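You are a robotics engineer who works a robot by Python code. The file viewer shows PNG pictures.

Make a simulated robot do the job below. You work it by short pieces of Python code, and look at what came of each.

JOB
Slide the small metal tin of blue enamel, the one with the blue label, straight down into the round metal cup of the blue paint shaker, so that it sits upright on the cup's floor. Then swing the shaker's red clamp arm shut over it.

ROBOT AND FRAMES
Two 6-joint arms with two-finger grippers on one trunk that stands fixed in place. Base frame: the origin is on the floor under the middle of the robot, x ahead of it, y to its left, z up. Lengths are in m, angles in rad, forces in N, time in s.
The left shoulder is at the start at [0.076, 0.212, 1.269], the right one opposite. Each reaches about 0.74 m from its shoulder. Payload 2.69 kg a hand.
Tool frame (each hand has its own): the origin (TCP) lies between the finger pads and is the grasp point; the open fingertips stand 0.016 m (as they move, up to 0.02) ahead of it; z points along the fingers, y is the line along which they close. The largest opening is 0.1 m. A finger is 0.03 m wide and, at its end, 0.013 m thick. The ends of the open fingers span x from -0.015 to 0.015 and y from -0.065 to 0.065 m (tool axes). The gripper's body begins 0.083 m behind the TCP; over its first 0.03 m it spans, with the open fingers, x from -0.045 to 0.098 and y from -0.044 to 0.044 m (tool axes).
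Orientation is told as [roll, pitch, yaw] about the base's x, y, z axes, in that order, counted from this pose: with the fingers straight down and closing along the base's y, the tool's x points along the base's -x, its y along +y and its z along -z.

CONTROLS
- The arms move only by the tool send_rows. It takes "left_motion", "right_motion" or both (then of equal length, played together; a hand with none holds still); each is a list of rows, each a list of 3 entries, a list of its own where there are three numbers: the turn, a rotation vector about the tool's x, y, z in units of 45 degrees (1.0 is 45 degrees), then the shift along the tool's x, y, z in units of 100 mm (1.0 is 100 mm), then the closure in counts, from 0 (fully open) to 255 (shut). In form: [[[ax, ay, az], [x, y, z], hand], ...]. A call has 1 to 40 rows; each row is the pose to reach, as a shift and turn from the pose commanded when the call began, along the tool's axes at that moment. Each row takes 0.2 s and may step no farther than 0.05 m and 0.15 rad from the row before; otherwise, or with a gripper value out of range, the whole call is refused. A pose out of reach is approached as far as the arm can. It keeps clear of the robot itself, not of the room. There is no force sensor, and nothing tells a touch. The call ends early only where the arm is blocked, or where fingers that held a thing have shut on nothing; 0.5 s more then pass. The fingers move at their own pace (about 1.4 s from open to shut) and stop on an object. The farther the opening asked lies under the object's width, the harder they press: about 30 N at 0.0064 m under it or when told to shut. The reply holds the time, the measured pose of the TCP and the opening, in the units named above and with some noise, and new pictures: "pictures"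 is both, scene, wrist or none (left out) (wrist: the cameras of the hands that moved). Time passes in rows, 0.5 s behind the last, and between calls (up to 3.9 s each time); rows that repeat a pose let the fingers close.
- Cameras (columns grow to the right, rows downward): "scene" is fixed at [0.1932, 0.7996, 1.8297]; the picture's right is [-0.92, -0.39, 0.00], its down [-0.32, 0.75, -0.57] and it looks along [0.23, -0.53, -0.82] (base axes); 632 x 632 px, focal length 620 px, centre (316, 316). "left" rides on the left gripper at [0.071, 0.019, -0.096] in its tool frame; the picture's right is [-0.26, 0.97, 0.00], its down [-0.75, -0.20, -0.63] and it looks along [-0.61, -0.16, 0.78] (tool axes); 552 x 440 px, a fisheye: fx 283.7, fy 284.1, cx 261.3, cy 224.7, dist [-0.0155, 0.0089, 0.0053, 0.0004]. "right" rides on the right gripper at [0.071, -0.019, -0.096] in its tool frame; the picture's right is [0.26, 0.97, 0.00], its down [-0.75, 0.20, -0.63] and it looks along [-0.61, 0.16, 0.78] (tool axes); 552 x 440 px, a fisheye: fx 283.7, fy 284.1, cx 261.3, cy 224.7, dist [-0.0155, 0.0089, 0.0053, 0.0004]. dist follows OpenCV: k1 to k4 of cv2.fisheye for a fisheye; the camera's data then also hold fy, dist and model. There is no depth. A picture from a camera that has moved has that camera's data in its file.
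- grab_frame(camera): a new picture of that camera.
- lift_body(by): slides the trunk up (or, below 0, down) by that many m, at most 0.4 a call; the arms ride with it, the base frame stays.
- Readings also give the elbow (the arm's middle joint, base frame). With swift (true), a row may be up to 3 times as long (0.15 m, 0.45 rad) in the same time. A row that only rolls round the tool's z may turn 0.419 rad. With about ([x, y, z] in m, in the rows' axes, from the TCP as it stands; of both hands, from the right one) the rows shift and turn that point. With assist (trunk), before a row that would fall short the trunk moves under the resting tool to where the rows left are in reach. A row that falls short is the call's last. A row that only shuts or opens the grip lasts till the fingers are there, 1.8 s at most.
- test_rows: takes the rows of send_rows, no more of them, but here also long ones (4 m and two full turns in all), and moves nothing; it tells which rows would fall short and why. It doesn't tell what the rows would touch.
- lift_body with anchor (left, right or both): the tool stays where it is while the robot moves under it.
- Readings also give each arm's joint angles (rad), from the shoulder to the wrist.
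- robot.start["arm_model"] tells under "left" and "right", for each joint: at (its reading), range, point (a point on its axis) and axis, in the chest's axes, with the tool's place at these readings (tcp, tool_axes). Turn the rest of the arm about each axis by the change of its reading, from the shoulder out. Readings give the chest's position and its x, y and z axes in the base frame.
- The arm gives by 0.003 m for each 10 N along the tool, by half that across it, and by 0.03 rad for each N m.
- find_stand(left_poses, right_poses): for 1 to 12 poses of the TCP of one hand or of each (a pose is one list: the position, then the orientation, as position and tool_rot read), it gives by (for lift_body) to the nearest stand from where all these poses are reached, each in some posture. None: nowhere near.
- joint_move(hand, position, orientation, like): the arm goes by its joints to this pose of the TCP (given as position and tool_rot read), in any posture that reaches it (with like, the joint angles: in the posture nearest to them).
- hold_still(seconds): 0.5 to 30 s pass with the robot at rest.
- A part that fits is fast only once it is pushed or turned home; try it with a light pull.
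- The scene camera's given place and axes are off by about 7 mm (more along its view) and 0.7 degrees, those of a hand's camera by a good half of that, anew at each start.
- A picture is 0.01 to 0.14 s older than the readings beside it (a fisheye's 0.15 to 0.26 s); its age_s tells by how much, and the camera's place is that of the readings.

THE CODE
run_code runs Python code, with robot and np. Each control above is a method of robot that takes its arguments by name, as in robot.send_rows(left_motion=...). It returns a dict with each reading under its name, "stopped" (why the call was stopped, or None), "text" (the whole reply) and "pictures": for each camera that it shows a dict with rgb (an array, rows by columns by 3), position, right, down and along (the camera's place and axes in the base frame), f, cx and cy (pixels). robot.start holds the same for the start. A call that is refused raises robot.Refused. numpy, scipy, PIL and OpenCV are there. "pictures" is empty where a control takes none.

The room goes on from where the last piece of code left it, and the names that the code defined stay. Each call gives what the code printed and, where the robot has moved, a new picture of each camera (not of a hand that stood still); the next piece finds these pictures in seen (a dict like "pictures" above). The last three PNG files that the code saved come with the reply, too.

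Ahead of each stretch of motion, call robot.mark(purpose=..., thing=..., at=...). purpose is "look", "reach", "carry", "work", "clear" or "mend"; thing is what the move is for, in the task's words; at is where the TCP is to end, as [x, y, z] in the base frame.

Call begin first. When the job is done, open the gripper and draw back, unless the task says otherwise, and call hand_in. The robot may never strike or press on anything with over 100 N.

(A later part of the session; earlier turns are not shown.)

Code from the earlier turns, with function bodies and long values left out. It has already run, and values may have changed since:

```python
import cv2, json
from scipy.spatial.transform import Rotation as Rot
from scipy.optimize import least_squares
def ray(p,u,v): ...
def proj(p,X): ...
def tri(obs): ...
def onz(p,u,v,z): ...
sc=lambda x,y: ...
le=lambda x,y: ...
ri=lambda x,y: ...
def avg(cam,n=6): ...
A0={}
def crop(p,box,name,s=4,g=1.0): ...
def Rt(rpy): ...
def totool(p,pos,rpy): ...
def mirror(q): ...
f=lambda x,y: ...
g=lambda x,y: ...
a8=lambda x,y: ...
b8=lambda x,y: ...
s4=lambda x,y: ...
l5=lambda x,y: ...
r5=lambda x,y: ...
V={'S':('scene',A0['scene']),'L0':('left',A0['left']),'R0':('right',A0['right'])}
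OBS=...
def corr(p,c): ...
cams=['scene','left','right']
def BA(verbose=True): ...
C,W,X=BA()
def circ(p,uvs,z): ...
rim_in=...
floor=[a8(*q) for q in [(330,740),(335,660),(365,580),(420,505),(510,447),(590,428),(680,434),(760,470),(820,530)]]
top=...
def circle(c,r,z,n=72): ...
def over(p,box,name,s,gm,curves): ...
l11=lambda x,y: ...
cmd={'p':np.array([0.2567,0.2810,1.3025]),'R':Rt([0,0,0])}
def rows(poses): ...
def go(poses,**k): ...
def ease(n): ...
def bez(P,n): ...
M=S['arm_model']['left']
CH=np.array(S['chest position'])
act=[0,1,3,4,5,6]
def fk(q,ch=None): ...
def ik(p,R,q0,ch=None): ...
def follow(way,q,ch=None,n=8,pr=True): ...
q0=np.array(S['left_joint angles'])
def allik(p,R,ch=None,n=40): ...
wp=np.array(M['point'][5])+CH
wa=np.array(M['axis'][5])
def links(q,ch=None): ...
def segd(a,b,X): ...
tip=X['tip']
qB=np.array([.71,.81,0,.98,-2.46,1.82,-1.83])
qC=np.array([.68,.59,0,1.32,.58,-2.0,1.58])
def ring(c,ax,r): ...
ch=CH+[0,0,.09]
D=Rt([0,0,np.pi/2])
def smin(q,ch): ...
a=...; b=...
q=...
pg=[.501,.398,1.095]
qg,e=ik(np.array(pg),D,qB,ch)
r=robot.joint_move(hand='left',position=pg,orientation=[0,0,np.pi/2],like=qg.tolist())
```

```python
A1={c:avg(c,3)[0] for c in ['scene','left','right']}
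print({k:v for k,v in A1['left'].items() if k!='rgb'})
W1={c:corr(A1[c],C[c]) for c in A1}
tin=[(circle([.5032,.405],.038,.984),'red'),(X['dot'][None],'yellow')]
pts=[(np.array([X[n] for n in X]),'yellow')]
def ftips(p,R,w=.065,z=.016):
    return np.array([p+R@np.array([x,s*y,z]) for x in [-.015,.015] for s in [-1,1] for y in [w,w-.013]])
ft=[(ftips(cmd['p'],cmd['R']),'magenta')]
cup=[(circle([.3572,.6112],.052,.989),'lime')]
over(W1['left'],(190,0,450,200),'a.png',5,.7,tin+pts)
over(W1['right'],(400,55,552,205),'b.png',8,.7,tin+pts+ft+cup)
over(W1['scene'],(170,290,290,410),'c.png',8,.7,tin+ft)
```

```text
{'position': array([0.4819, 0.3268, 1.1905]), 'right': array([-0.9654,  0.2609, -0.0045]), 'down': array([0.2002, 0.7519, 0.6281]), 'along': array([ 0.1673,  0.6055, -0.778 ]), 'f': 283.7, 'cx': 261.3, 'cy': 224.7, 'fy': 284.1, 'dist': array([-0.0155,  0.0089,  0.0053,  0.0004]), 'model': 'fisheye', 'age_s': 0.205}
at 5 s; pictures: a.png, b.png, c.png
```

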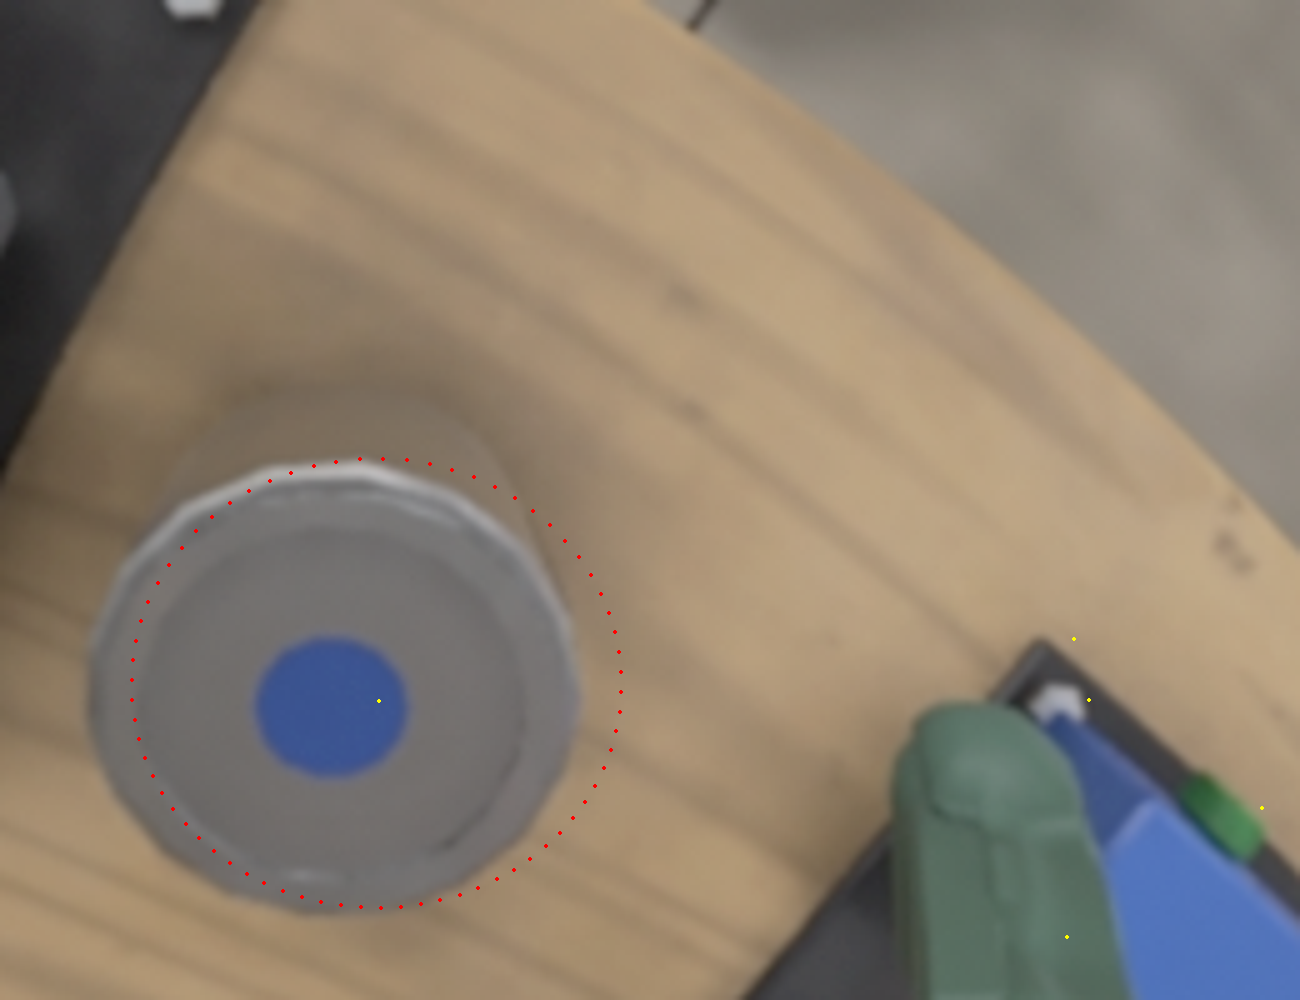

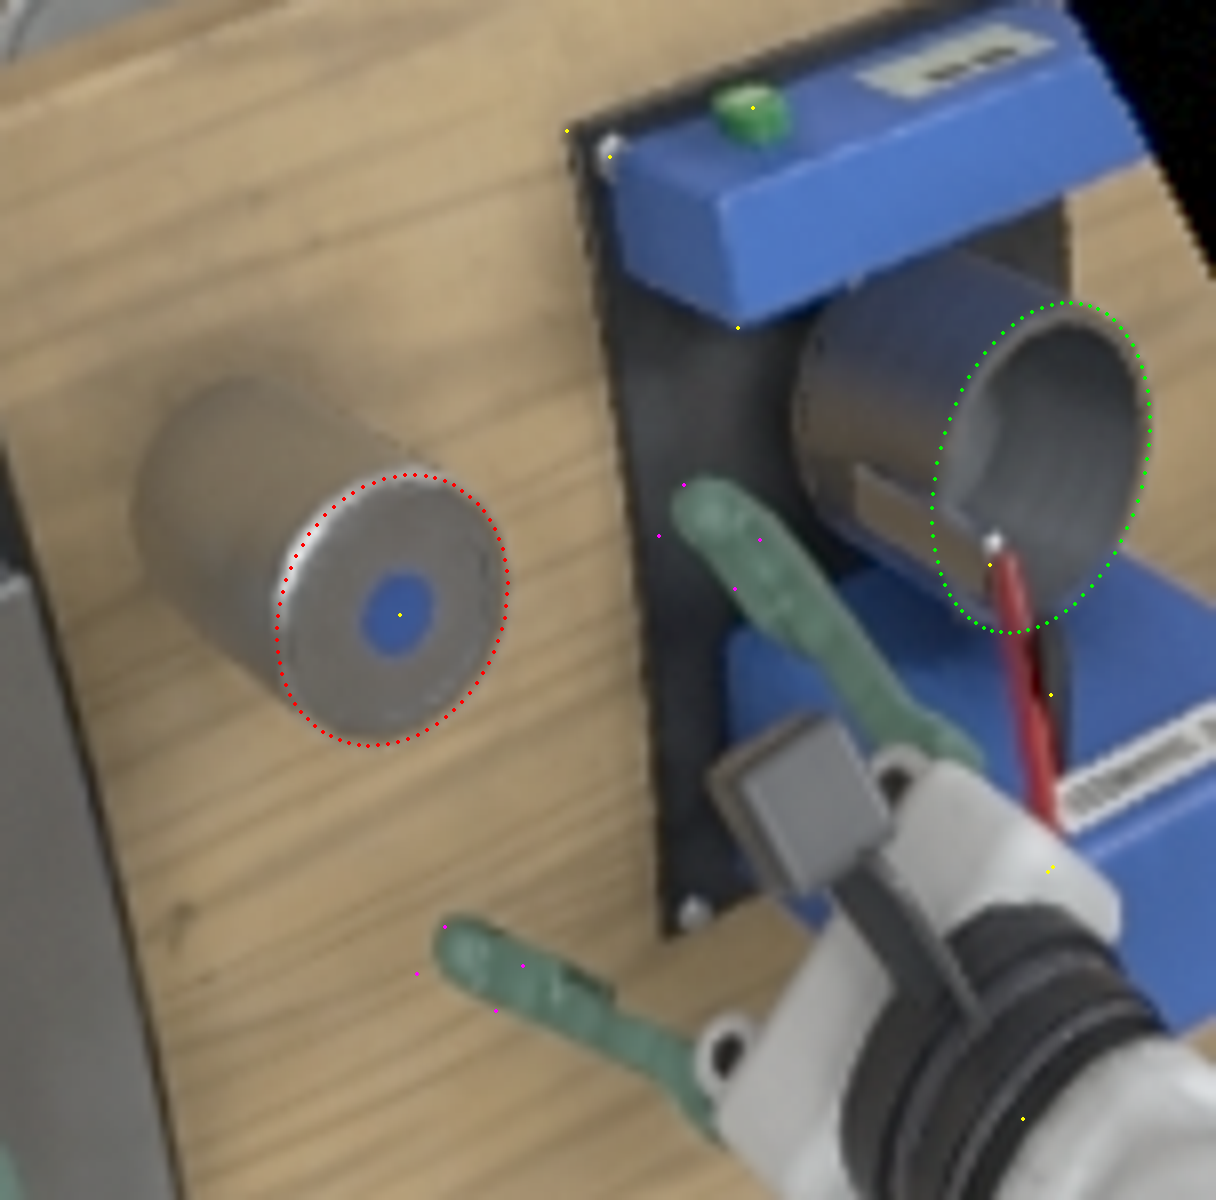

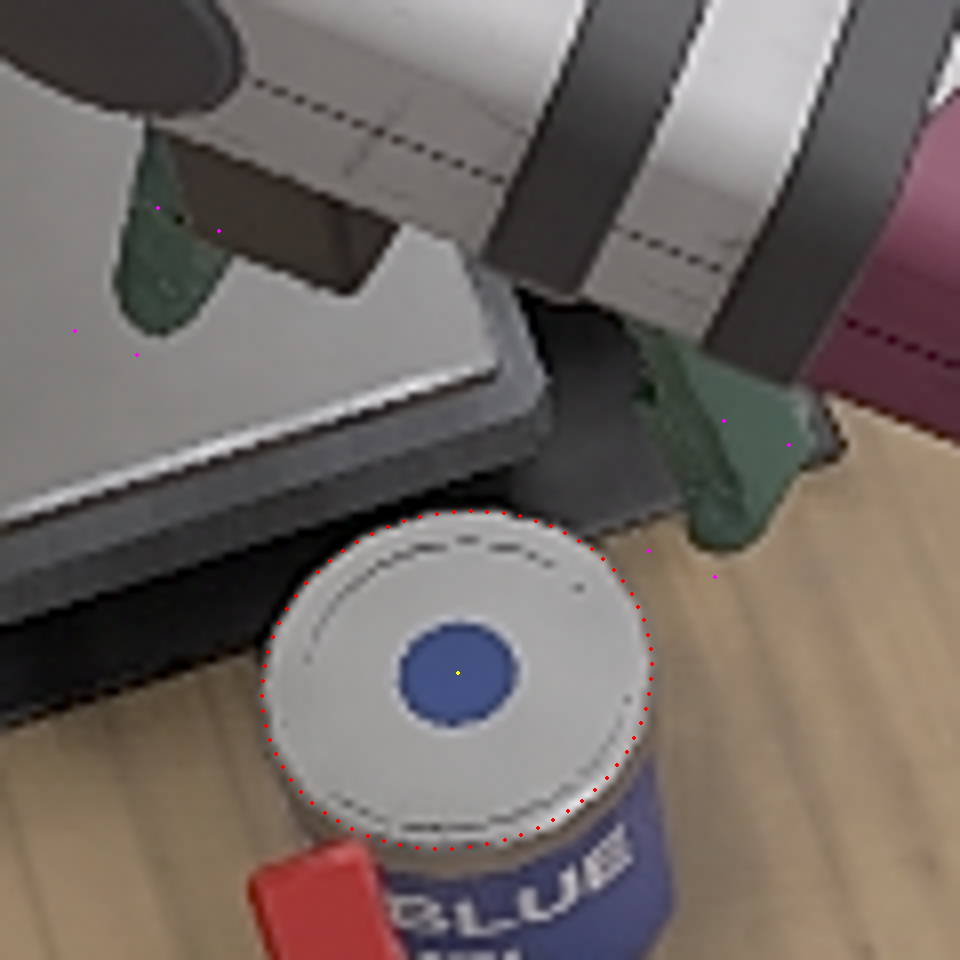

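```python
V['L1']=('left',A1['left']);V['R1']=('right',A1['right'])
la=lambda x,y:(190+x/5-.5,y/5-.5); rb=lambda x,y:(400+x/8-.5,55+y/8-.5); c8=lambda x,y:(170+x/8-.5,290+y/8-.5)
OBS['dot'].update(L1=la(331,707),R1=rb(397,614))
OBS['green'].update(L1=la(1234,808),R1=rb(752,108))
OBS['pbolt'].update(L1=la(1059,707),R1=rb(613,155))
OBS['pcorner'].update(L1=la(1043,638),R1=rb(568,128))
OBS['panel1'].update(R1=rb(738,328))
OBS['pbolt3']={'L1':(275.5,284.5),'R1':rb(694,914),'R0':r5(668,937)}
OBS['knot']={'L1':la(1232,553),'S':s4(988,537),'R0':r5(648,275),'L0':l5(187,396)}
OBS['hinge'].update(R1=rb(997,558))
TP={'L0':(np.array([.2567,.281,1.3025]),Rt([0,0,0])),'R0':(np.array([.5262,.0128,1.2817]),Rt([0,0,0])),'L1':(np.array([.5007,.398,1.0945]),D)}
# symmetric tool landmarks: (name, view, toolpose or None for own hand, sx, sy, uv, sigma)
TO=[('piv','left',None,1,1,g(1009,711),.5),('piv','left',None,1,-1,g(198,780),.5),('piv','right',None,1,-1,f(270,771),.5),('piv','right',None,1,1,f(1180,831),.5),
('piv','R1','L1',1,-1,rb(728,1053),.6),('piv','R1','L1',1,1,rb(897,783),.8),
('ptn','left',None,1,1,g(945,243),1),('ptn','left',None,1,-1,g(259,388),1),('ptn','right',None,1,-1,f(352,242),1),('ptn','right',None,1,1,f(1098,402),1),
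('ptn','left',None,-1,1,g(945,372),1),('ptn','left',None,-1,-1,g(329,484),1),('ptn','right',None,-1,-1,f(355,388),1),('ptn','right',None,-1,1,f(1019,510),1),
('pl','left',None,1,1,g(938,115),2),('pl','left',None,1,-1,g(268,277),2),('pl','right',None,1,-1,f(364,112),2),('pl','right',None,1,1,f(1081,283),2),
('bulb','R1','L1',1,1,rb(703,513),.7),('bulb','R1','L1',1,-1,rb(463,950),.7),('bulb','S','L1',-1,-1,c8(158,296),.7),('bulb','S','L1',-1,1,c8(724,516),.7),
('bulb','S','L0',-1,1,(270+577/4-.5,1062/4-.5),.8),('bulb','S','L0',1,1,(270+640/4-.5,1083/4-.5),.8),
('bulb','S','R0',-1,1,(275+213/10-.5,912/10-.5),.8),('bulb','S','R0',1,1,(275+336/10-.5,944/10-.5),.8),('bulb','S','R0',1,-1,(275+630/10-.5,540/10-.5),.8)]
def nominal(c):
    p=dict(A0[c]);s=1 if c=='left' else -1
    p['position']=np.array([.071,.019*s,-.096]);p['right']=np.array([-.2588*s,.9659,0]);p['down']=np.array([-.75,-.201*s,-.6303]);p['along']=np.array([-.6089,-.1631*s,.7763]);return p
NM={c:nominal(c) for c in ['left','right']}
T0={'piv':[.015,.033,-.077],'ptn':[.011,.045,-.02],'pl':[.011,.053,.008],'bulb':[.01,.06,.01]}
def BA2():
    names=list(OBS);vs=[v for v in V if v!='S'];tn=list(T0)
    X0=np.array([tri([(V[v][1],*uv) for v,uv in OBS[n].items()])[0] for n in names])
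    k1=18+6*len(vs);k2=k1+3*len(tn)
    def un(x):
        C={c:x[6*i:6*i+6] for i,c in enumerate(cams)};E={v:x[18+6*i:24+6*i] for i,v in enumerate(vs)}
        return C,E,{v:corr(p,C[c]+E.get(v,0)) for v,(c,p) in V.items()},dict(zip(tn,x[k1:k2].reshape(-1,3))),x[k2:].reshape(-1,3)
    def tres(C,W,T):
        own={c:corr(NM[c],C[c]) for c in NM};r=[]
        for n,v,tp,sx,sy,uv,s in TO:
            P=T[n]*[sx,sy,1]
            r.append((proj(own[v],P)[0]-uv)/s if tp is None else (proj(W[v],TP[tp][0]+TP[tp][1]@P)[0]-uv)/s)
        return r
    def res(x):
        C,E,W,T,X=un(x);r=tres(C,W,T)
        for n,Xi in zip(names,X):
            for v,uv in OBS[n].items(): r.append((proj(W[v],Xi)[0]-uv)/(0.3 if n=='dot' else .7))
        r.append(C['scene']/np.array([.004,.004,.007,.007,.007,.007]))
        for c in ['left','right']: r.append(C[c]/np.array([.0025,.0025,.004,.005,.005,.005]))
        for v in E: r.append(E[v]/np.array([.0007]*3+[.002]*3))
        return np.concatenate(r)
    s=least_squares(res,np.r_[np.zeros(k1),np.ravel([T0[n] for n in tn]),X0.ravel()],loss='soft_l1',f_scale=2,x_scale=0.01,max_nfev=25)
    C,E,W,T,X=un(s.x)
    for d in (C,E,T):
        for c in d: print(c,d[c].round(4))
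    print(np.round(tres(C,W,T),1).tolist())
    for n,Xi in zip(names,X): print(n,Xi.round(4),{v:(proj(W[v],Xi)[0]-uv).round(1).tolist() for v,uv in OBS[n].items()})
    return C,W,dict(zip(names,X))
C,W,X=BA2()
```

```text
scene [ 0.0016 -0.002  -0.0061  0.0005  0.0024 -0.009 ]
left [ 0.0009  0.0006  0.0025 -0.0009 -0.0007  0.0015]
right [-0.0015  0.0022  0.0107 -0.0079  0.008   0.0032]
L0 [-0.0001  0.0001 -0.0001 -0.0005 -0.0006  0.0003]
R0 [-0.      0.0001  0.0001 -0.0001 -0.0001  0.0003]
L1 [ 0.0003  0.0002  0.0002 -0.0002  0.0002  0.0001]
R1 [ 0.0001  0.0001 -0.0001 -0.0003  0.0002  0.0004]
piv [ 0.0117  0.0323 -0.0735]
ptn [ 0.0103  0.0432 -0.0195]
pl [0.0102 0.0522 0.0088]
bulb [0.0093 0.0579 0.0108]
[[-0.5, -0.1], [0.1, 0.3], [-0.3, -0.3], [0.2, 0.2], [0.5, 0.8], [-0.0, 0.4], [0.5, -0.4], [-0.3, -0.5], [0.5, 1.2], [-0.3, -0.3], [0.7, -0.2], [0.1, 0.8], [0.4, 0.1], [0.1, -0.4], [0.4, 0.1], [-0.2, -0.8], [0.3, 0.7], [0.1, -0.2], [0.4, -0.6], [0.1, -0.8], [-0.5, 0.6], [-0.1, 0.2], [-0.0, -0.2], [-0.1, -0.3], [0.9, 0.1], [-0.2, 0.0], [0.0, -0.5]]
dot [0.5081 0.4084 0.9837] {'S': [-0.1, -0.1], 'L0': [-0.0, 0.0], 'R0': [-0.2, -0.0], 'L1': [0.1, 0.1], 'R1': [0.0, -0.1]}
green [0.3224 0.4915 0.9328] {'S': [-0.5, -0.1], 'L0': [-0.3, -0.2], 'R0': [0.3, -0.2], 'L1': [-0.1, 0.1], 'R1': [0.1, -0.3]}
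sbolt [0.5023 0.2855 0.9072] {'S': [0.4, 0.3], 'L0': [0.0, 0.4], 'R0': [-0.1, 0.2]}
scorner [0.4858 0.2855 0.9032] {'S': [0.1, 0.3], 'L0': [-0.1, 0.4], 'R0': [0.0, -0.0]}
sbolt2 [0.7813 0.0055 0.9061] {'S': [-0.1, -0.1], 'R0': [0.0, -0.1]}
yellow [0.7152 0.0649 0.9296] {'L0': [-0.4, -0.1], 'R0': [0.1, 0.4], 'S': [0.1, 0.2]}
white [0.6735 0.1073 0.9275] {'L0': [0.3, 0.2], 'R0': [-0.1, -0.1], 'S': [0.1, 0.0]}
pbolt [0.3575 0.4708 0.9091] {'L0': [0.3, -0.2], 'R0': [0.5, 0.2], 'L1': [-0.1, -0.4], 'R1': [-0.2, 0.1]}
pcorner [0.3571 0.4578 0.9006] {'L0': [-0.3, 0.0], 'R0': [0.2, -0.0], 'L1': [-0.0, 0.2], 'R1': [-0.3, -0.1]}
pcorner2 [0.2044 0.6104 0.902 ] {'L0': [-0.0, 0.2], 'S': [0.1, 0.1]}
pbolt2 [0.2175 0.6113 0.905 ] {'L0': [0.0, -0.2], 'S': [-0.1, -0.1]}
panel1 [0.3847 0.4982 0.9578] {'S': [-0.2, -0.2], 'L0': [0.1, -0.4], 'R0': [0.1, 0.2], 'R1': [-0.1, -0.1]}
pad [0.4239 0.5521 1.0736] {'S': [-0.1, -0.1], 'L0': [0.1, -0.2]}
tip [0.4615 0.5135 1.1272] {'S': [-0.1, -0.2], 'L0': [0.1, -0.2]}
hinge [0.3992 0.5755 1.0171] {'S': [0.6, 0.1], 'L0': [0.3, 0.1], 'R1': [-0.6, 0.7]}
h1 [0.4627 0.612  1.0626] {'S': [-0.0, -0.0], 'L0': [0.0, -0.0]}
h2 [0.3574 0.7172 1.0604] {'S': [0.4, 0.3], 'L0': [-0.2, 0.9]}
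h3 [0.5279 0.6739 1.0644] {'S': [0.0, 0.0], 'L0': [-0.0, 0.0]}
pbolt3 [0.555  0.6825 0.8977] {'L1': [-0.2, -0.1], 'R1': [0.3, 0.3], 'R0': [0.1, -0.4]}
knot [0.3038 0.4437 0.8984] {'L1': [0.1, -0.1], 'S': [-0.2, -0.2], 'R0': [-0.2, 0.3], 'L0': [0.1, -0.5]}
at 5 s; pictures: none, as the robot has not moved
```

```python
print(circ(W['S'],top,.982),circ(W['S'],rim_in,.988),circ(W['S'],floor,.926))
gp=np.array([.5084,.4083,.9825])
robot.mark(purpose='reach',thing='small metal tin of blue enamel',at=gp.tolist())
path=[(p,D,0) for p in bez([cmd['p'],gp+[0,0,.08],gp+[0,0,.04],gp],8)]+[(gp,D,255)]
t=robot.test_rows(left_motion=rows(path));print(t['text'])
r=go(path)
```

```text
(array([0.5087, 0.408 , 0.0384]), np.float64(0.0012)) (array([0.3611, 0.6152, 0.0465]), np.float64(0.0009)) (array([0.3599, 0.6148, 0.048 ]), np.float64(0.0002))
every row is in reach
time: 8.9
left_position: [0.508, 0.409, 0.982]
left_tool_rot: [0.003, 0.005, 1.57]
left_gripper_width: 0.0776
left_joint angles: [0.686, 0.702, 0.0, 0.721, -2.543, 1.546, -1.894]
left_elbow: [0.2721, 0.3768, 1.2171]
right_position: [0.5275, 0.012, 1.3719]
right_tool_rot: [0.001, -0.001, 0.0]
right_gripper_width: 0.1001
right_joint angles: [1.99, 0.11, 0.0, 0.113, -2.73, 2.007, -2.773]
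right_elbow: [0.3314, -0.1088, 1.5036]
left joints allow a turn about the tool's z of: [1.047, -4.887]
trunk travel left (down, up): [-0.916, 0.024]
chest position: [0.0013, 0.0011, 1.357]
chest axes: [[1.0, -0.0001, -0.0007], [0.0001, 1.0, -0.0005], [0.0007, 0.0005, 1.0]]
stopped None cmd [0.5084 0.4083 0.9825] err [-0.0004  0.0007 -0.0005]
at 9 s; pictures: scene, left
```

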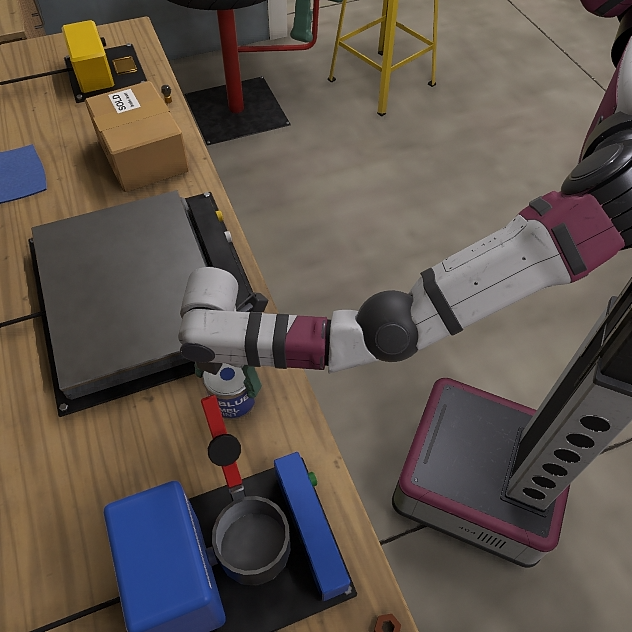

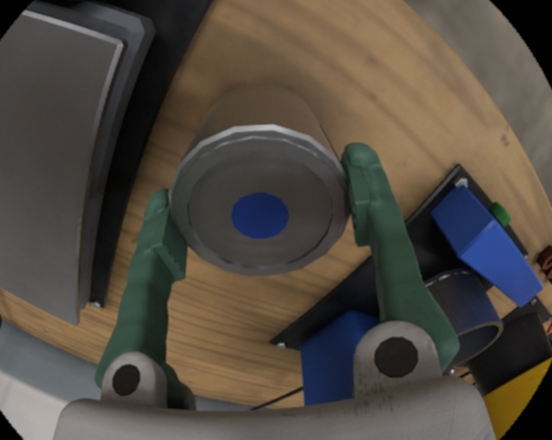

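```python
A2={c:avg(c,3)[0] for c in ['scene','left','right']}
W2={c:corr(A2[c],C[c]) for c in A2}
def dot(p,u,v,rad=45):
    a=p['rgb'].astype(float);m=(a[...,2]>1.5*a[...,0])&(a[...,2]>60)
    n,lab,st,ce=cv2.connectedComponentsWithStats(m.astype(np.uint8));i=1+np.argmin(np.linalg.norm(ce[1:]-[u,v],axis=1));return ce[i],st[i,4]
d2=dot(A2['left'],260,215);print(d2,proj(W2['left'],X['dot']),dot(A2['scene'],227,374),dot(A0['scene'],227,374))
cupc=np.array([.3611,.6152])
cup=[(circle(cupc,.052,.988),'lime'),(circle(cupc,.052,.92),'cyan')];pts=[(np.array([X[n] for n in X]),'yellow')]
tin=[(circle([.5084,.4083],.0384,.982),'red')]
over(W2['left'],(130,80,552,390),'a.png',3,.7,tin+pts+cup)
over(W2['right'],(400,55,552,205),'b.png',8,.7,tin+cup)
```

```text
(array([259.38600666, 215.3736316 ]), np.int32(2101)) [[257.40066367 220.06341087]] (array([226.7962963, 373.5462963]), np.int32(108)) (array([226.66666667, 373.81944444]), np.int32(144))
at 9 s; pictures: a.png, b.png
```

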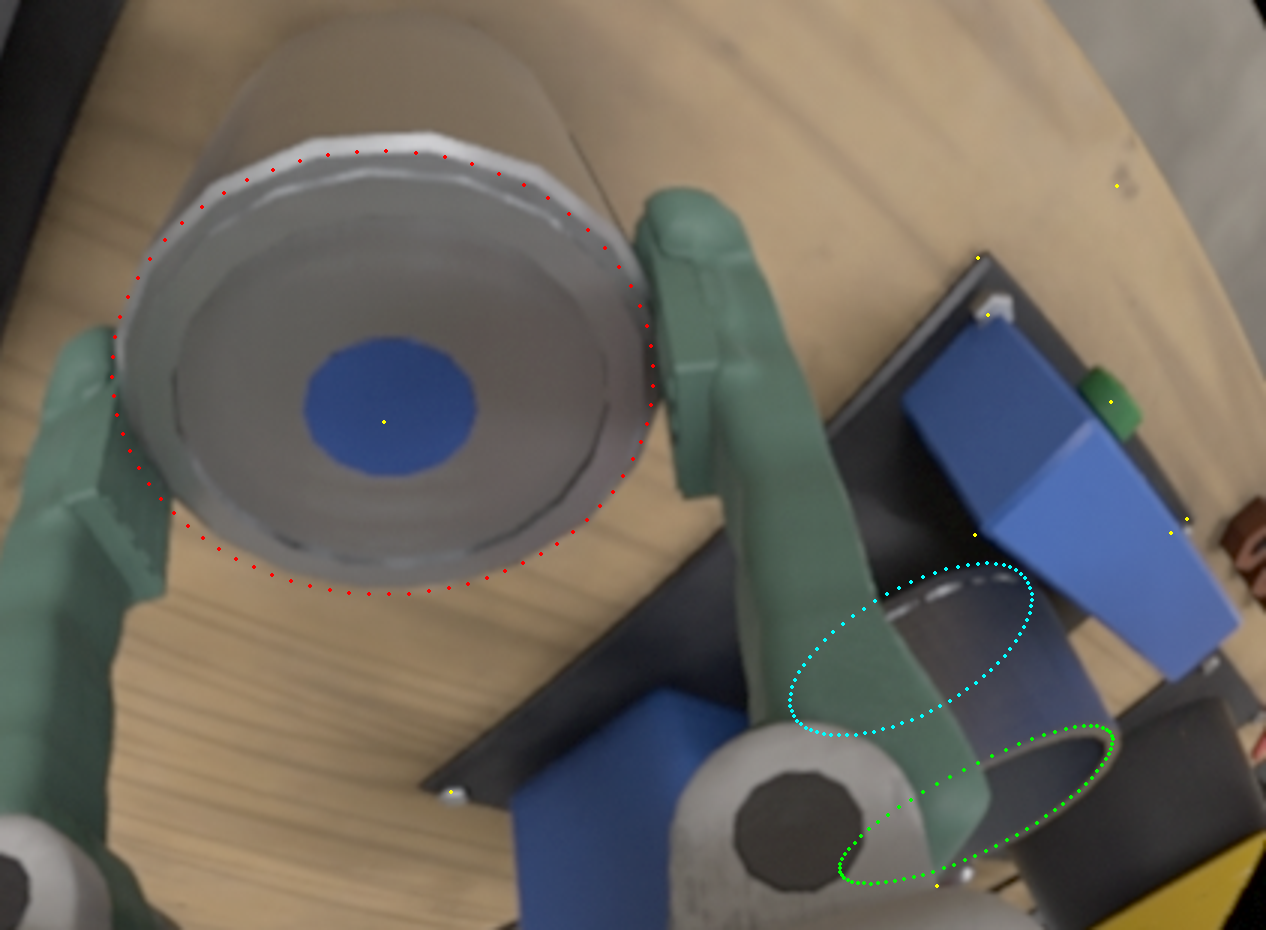

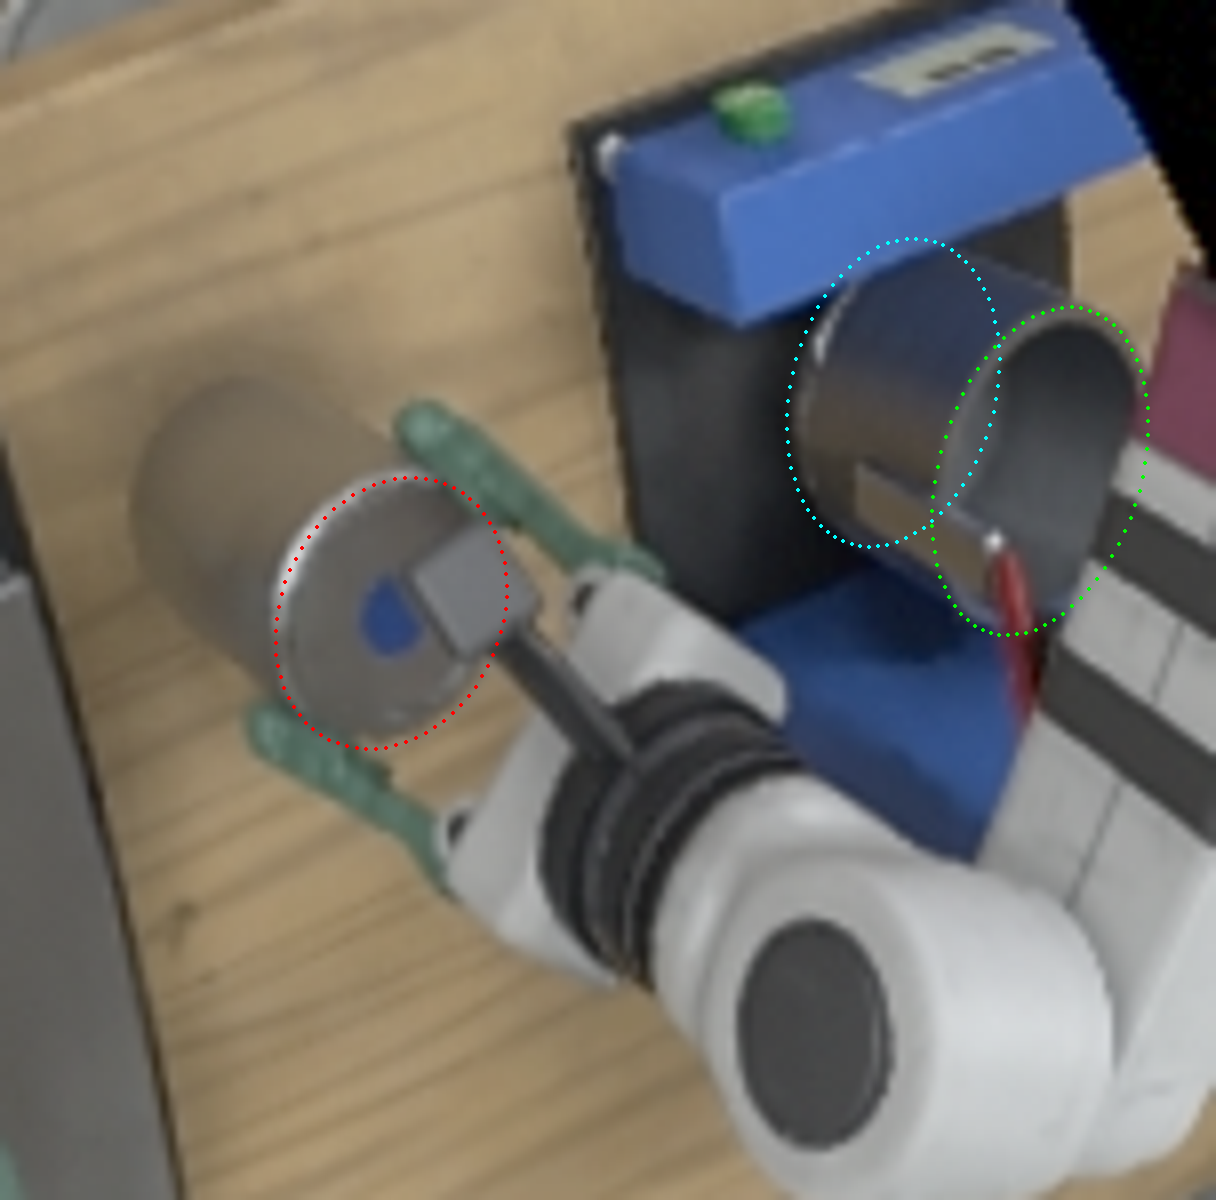

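```python
robot.mark(purpose='carry',thing='small metal tin of blue enamel',at=[.360,.615,1.009])
r=go([(gp+[0,0,z],D,255) for z in [.004,.014,.026,.032]],pictures='wrist')
print(dot(r['pictures']['left'],260,215))
```

```text
time: 10.0
left_position: [0.5091, 0.4083, 1.0157]
left_tool_rot: [0.001, 0.005, 1.57]
left_gripper_width: 0.0776
left_joint angles: [0.695, 0.742, 0.0, 0.827, -2.517, 1.656, -1.854]
left_elbow: [0.2707, 0.3805, 1.2229]
right_position: [0.5274, 0.0121, 1.372]
right_tool_rot: [0.001, -0.001, 0.0]
right_gripper_width: 0.1001
right_joint angles: [1.99, 0.11, 0.0, 0.113, -2.73, 2.007, -2.773]
right_elbow: [0.3314, -0.1088, 1.5036]
left joints allow a turn about the tool's z of: [1.047, -4.712]
trunk travel left (down, up): [-0.916, 0.024]
chest position: [0.0013, 0.0011, 1.357]
chest axes: [[1.0, 0.0, -0.0007], [0.0, 1.0, -0.0005], [0.0007, 0.0005, 1.0]]
stopped None cmd [0.5084 0.4083 1.0145] err [0.0007 0.     0.0012]
(array([259.32315036, 215.34653938]), np.int32(2095))
at 10 s; pictures: scene, left
```

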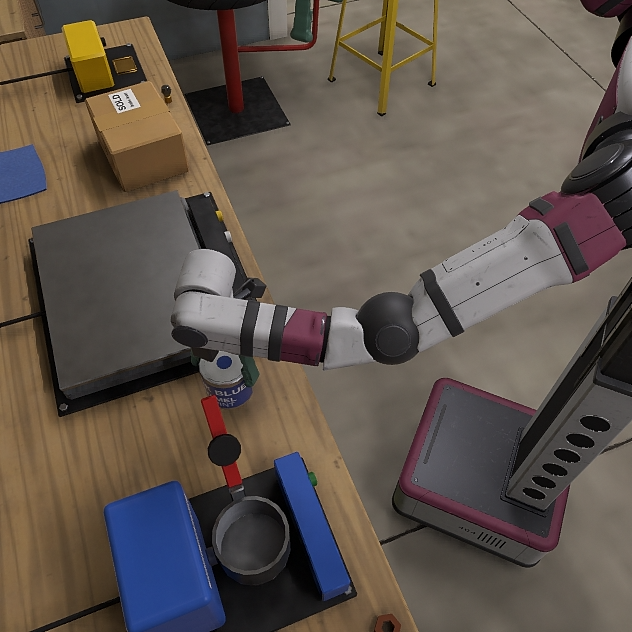

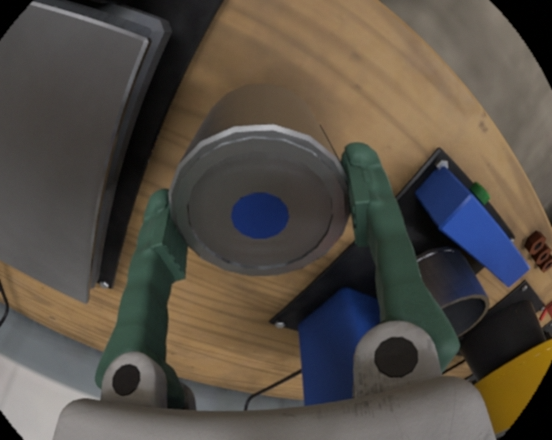

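```python
nv=np.array([1,1,0])/2**.5;bv=np.array([-1,1,0])/2**.5;zv=np.array([0,0,1.])
u0=(X['tip']-X['hinge']);La=np.linalg.norm(u0);u0/=La
armp=np.array([X['hinge']+u0*s+nv*w for s in np.linspace(-.005,La,16) for w in [-.01,0,.01]]+[X['pad']+.021*(np.cos(t)*u0+np.sin(t)*nv) for t in np.linspace(0,6.28,16)])
def boxd(Q,lo,hi): return np.linalg.norm(np.maximum(0,np.maximum(np.array(lo)-Q,Q-np.array(hi))),axis=1).min()
def clear(p,R):
    Q=(armp-p)@R
    dt=np.hypot(np.maximum(0,np.hypot(Q[:,0],Q[:,1])-.039),np.maximum(0,np.maximum(-Q[:,2],Q[:,2]-.083))).min()
    return np.round([dt,boxd(Q,[-.015,-.053,-.083],[.015,.053,.02]),boxd(Q,[-.045,-.044,-.2],[.098,.044,-.083])],3)
ab=np.array([.360,.615,1.09])
PP=bez([cmd['p'],[.505,.408,1.10],[.36,.42,1.11],[.285,.54,1.11],ab],16)
cl=np.array([clear(p,D) for p in PP]);print(np.c_[PP.round(3),cl])
path=[(p,D,255) for p in PP]
t=robot.test_rows(left_motion=rows(path));print(t['text'])
if cl.min()>.012 and 'every row' in t['text']:
    r=go(path,pictures='wrist');print(dot(r['pictures']['left'],260,215))
```

```text
[[0.508 0.408 1.018 0.124 0.087 0.054]
 [0.506 0.408 1.028 0.118 0.085 0.054]
 [0.5   0.409 1.043 0.106 0.082 0.052]
 [0.487 0.412 1.06  0.089 0.08  0.052]
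 [0.465 0.417 1.075 0.071 0.074 0.054]
 [0.439 0.427 1.087 0.055 0.064 0.055]
 [0.41  0.442 1.096 0.045 0.049 0.055]
 [0.383 0.462 1.101 0.04  0.035 0.063]
 [0.359 0.487 1.104 0.033 0.034 0.079]
 [0.341 0.515 1.104 0.032 0.02  0.091]
 [0.334 0.545 1.102 0.024 0.024 0.096]
 [0.335 0.571 1.099 0.016 0.026 0.093]
 [0.343 0.591 1.095 0.013 0.03  0.085]
 [0.351 0.605 1.092 0.013 0.032 0.076]
 [0.358 0.613 1.091 0.014 0.034 0.071]
 [0.36  0.615 1.09  0.014 0.035 0.069]]
every row is in reach
time: 13.5
left_position: [0.36, 0.6157, 1.0913]
left_tool_rot: [0.007, 0.0, 1.569]
left_gripper_width: 0.0776
left_joint angles: [0.389, 1.285, 0.0, 0.679, -2.023, 1.613, -2.304]
left_elbow: [0.1637, 0.4803, 1.2972]
right_position: [0.528, 0.0134, 1.3722]
right_tool_rot: [0.001, -0.001, 0.0]
right_gripper_width: 0.1001
right_joint angles: [1.991, 0.11, 0.0, 0.112, -2.73, 2.005, -2.773]
right_elbow: [0.3314, -0.1088, 1.5036]
left joints allow a turn about the tool's z of: [0.698, -5.236]
trunk travel left (down, up): [-0.916, 0.024]
chest position: [0.0012, 0.0015, 1.357]
chest axes: [[1.0, -0.0001, -0.0006], [0.0001, 1.0, -0.0009], [0.0006, 0.0009, 1.0]]
stopped None cmd [0.36  0.615 1.09 ] err [0.     0.0007 0.0013]
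(array([259.52693208, 215.17564403]), np.int32(2135))
at 14 s; pictures: scene, left
```

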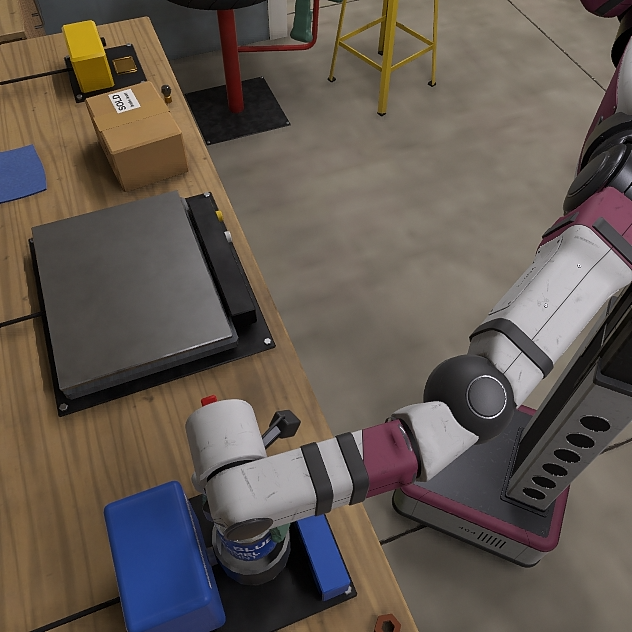

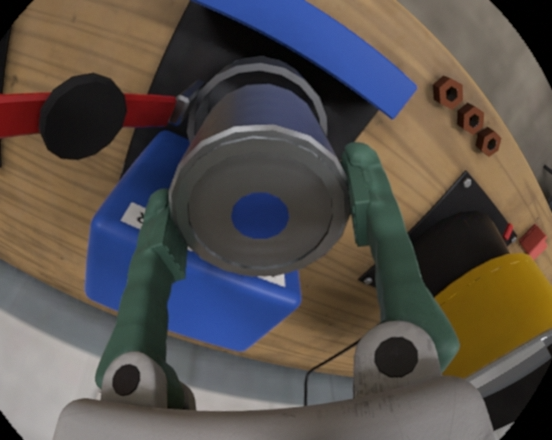

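```python
A3={c:avg(c,3)[0] for c in ['scene','left','right']}
W3={c:corr(A3[c],C[c]) for c in A3}
cup=[(circle(cupc,.052,.988),'lime'),(circle(cupc,.0465,.988),'cyan')]
tin=[(circle(ab,.0384,ab[2]),'red'),(circle(ab,.0375,ab[2]-.081),'magenta')]
over(W3['left'],(150,35,350,165),'a.png',6,.7,tin+pts+cup)
over(W3['right'],(470,65,552,165),'b.png',10,.7,tin+cup)
over(W3['scene'],(195,500,305,595),'c.png',9,.7,tin+cup)
```

```text
at 14 s; pictures: a.png, b.png, c.png
```

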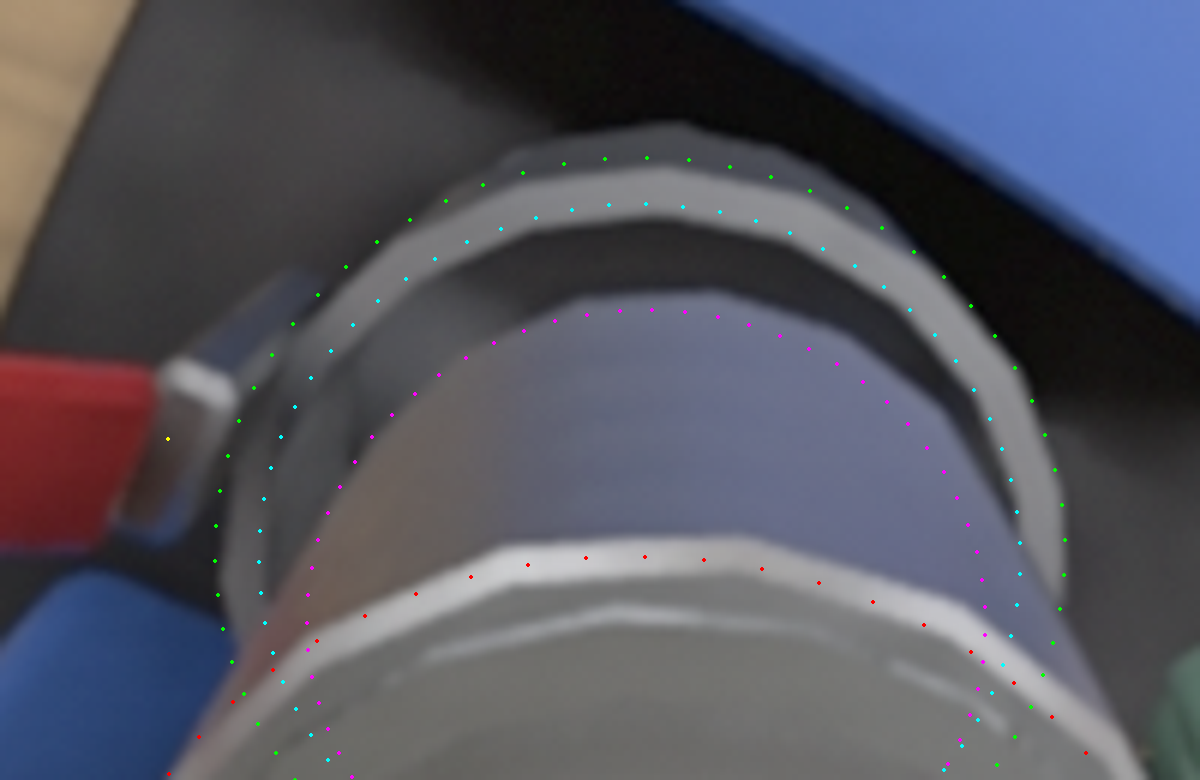

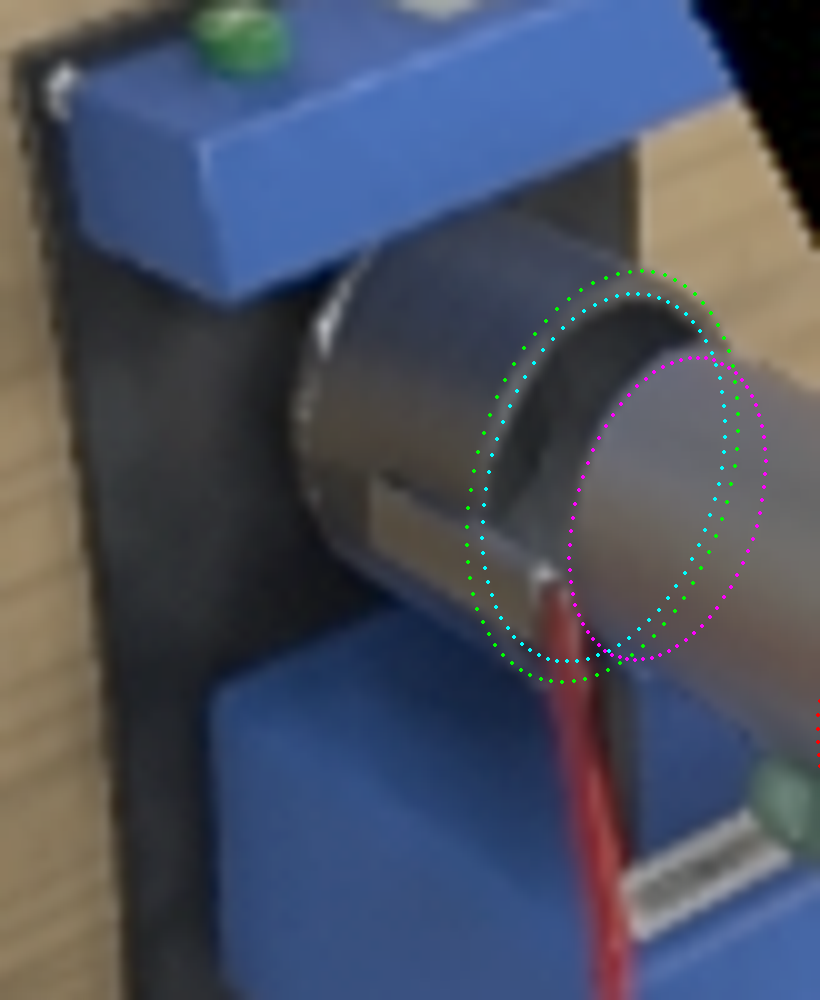

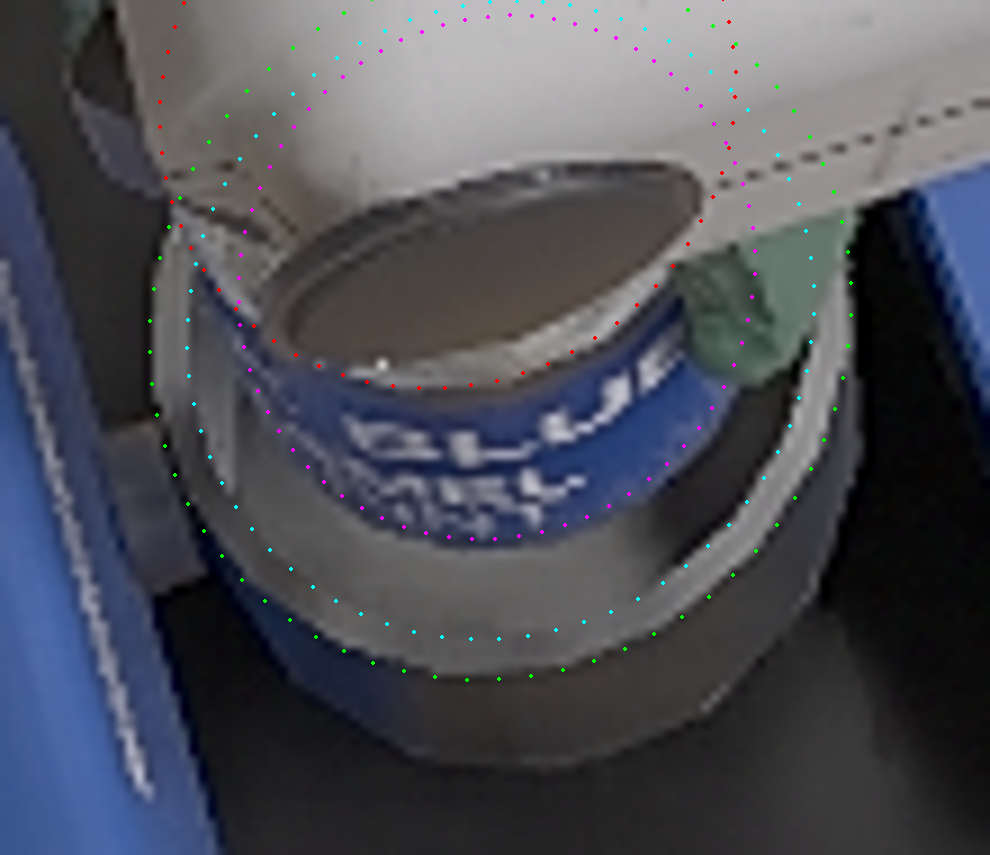

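```python
pl=np.array([.3616,.6162,1.0075])
robot.mark(purpose='carry',thing='small metal tin of blue enamel',at=pl.tolist())
path=[(p,D,255) for p in bez([cmd['p'],pl+[0,0,.076],pl+[0,0,.06],pl],10)]
r=go(path,pictures='wrist');print(dot(r['pictures']['left'],260,215))
A4={c:avg(c,2)[0] for c in ['scene','left','right']}
W4={c:corr(A4[c],C[c]) for c in A4}
over(W4['left'],(100,70,400,300),'a.png',4,.7,cup)
over(W4['right'],(470,65,552,165),'b.png',10,.7,[])
```

```text
time: 15.8
left_position: [0.3618, 0.6155, 1.0115]
left_tool_rot: [-0.004, -0.002, 1.57]
left_gripper_width: 0.0776
left_joint angles: [0.44, 1.136, 0.0, 0.44, -2.126, 1.414, -2.433]
left_elbow: [0.1854, 0.4639, 1.2674]
right_position: [0.5253, 0.012, 1.3728]
right_tool_rot: [0.001, -0.002, 0.0]
right_gripper_width: 0.1001
right_joint angles: [1.991, 0.11, 0.0, 0.11, -2.73, 2.005, -2.773]
right_elbow: [0.3314, -0.1088, 1.5036]
left joints allow a turn about the tool's z of: [0.524, -5.411]
trunk travel left (down, up): [-0.916, 0.024]
chest position: [0.0008, -0.0004, 1.3584]
chest axes: [[1.0, -0.0001, 0.0], [0.0001, 1.0, 0.0004], [0.0, -0.0004, 1.0]]
stopped None cmd [0.3616 0.6162 1.0075] err [ 0.0002 -0.0007  0.004 ]
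(array([259.5410831 , 215.15826331]), np.int32(2142))
at 16 s; pictures: scene, left, a.png, b.png
```

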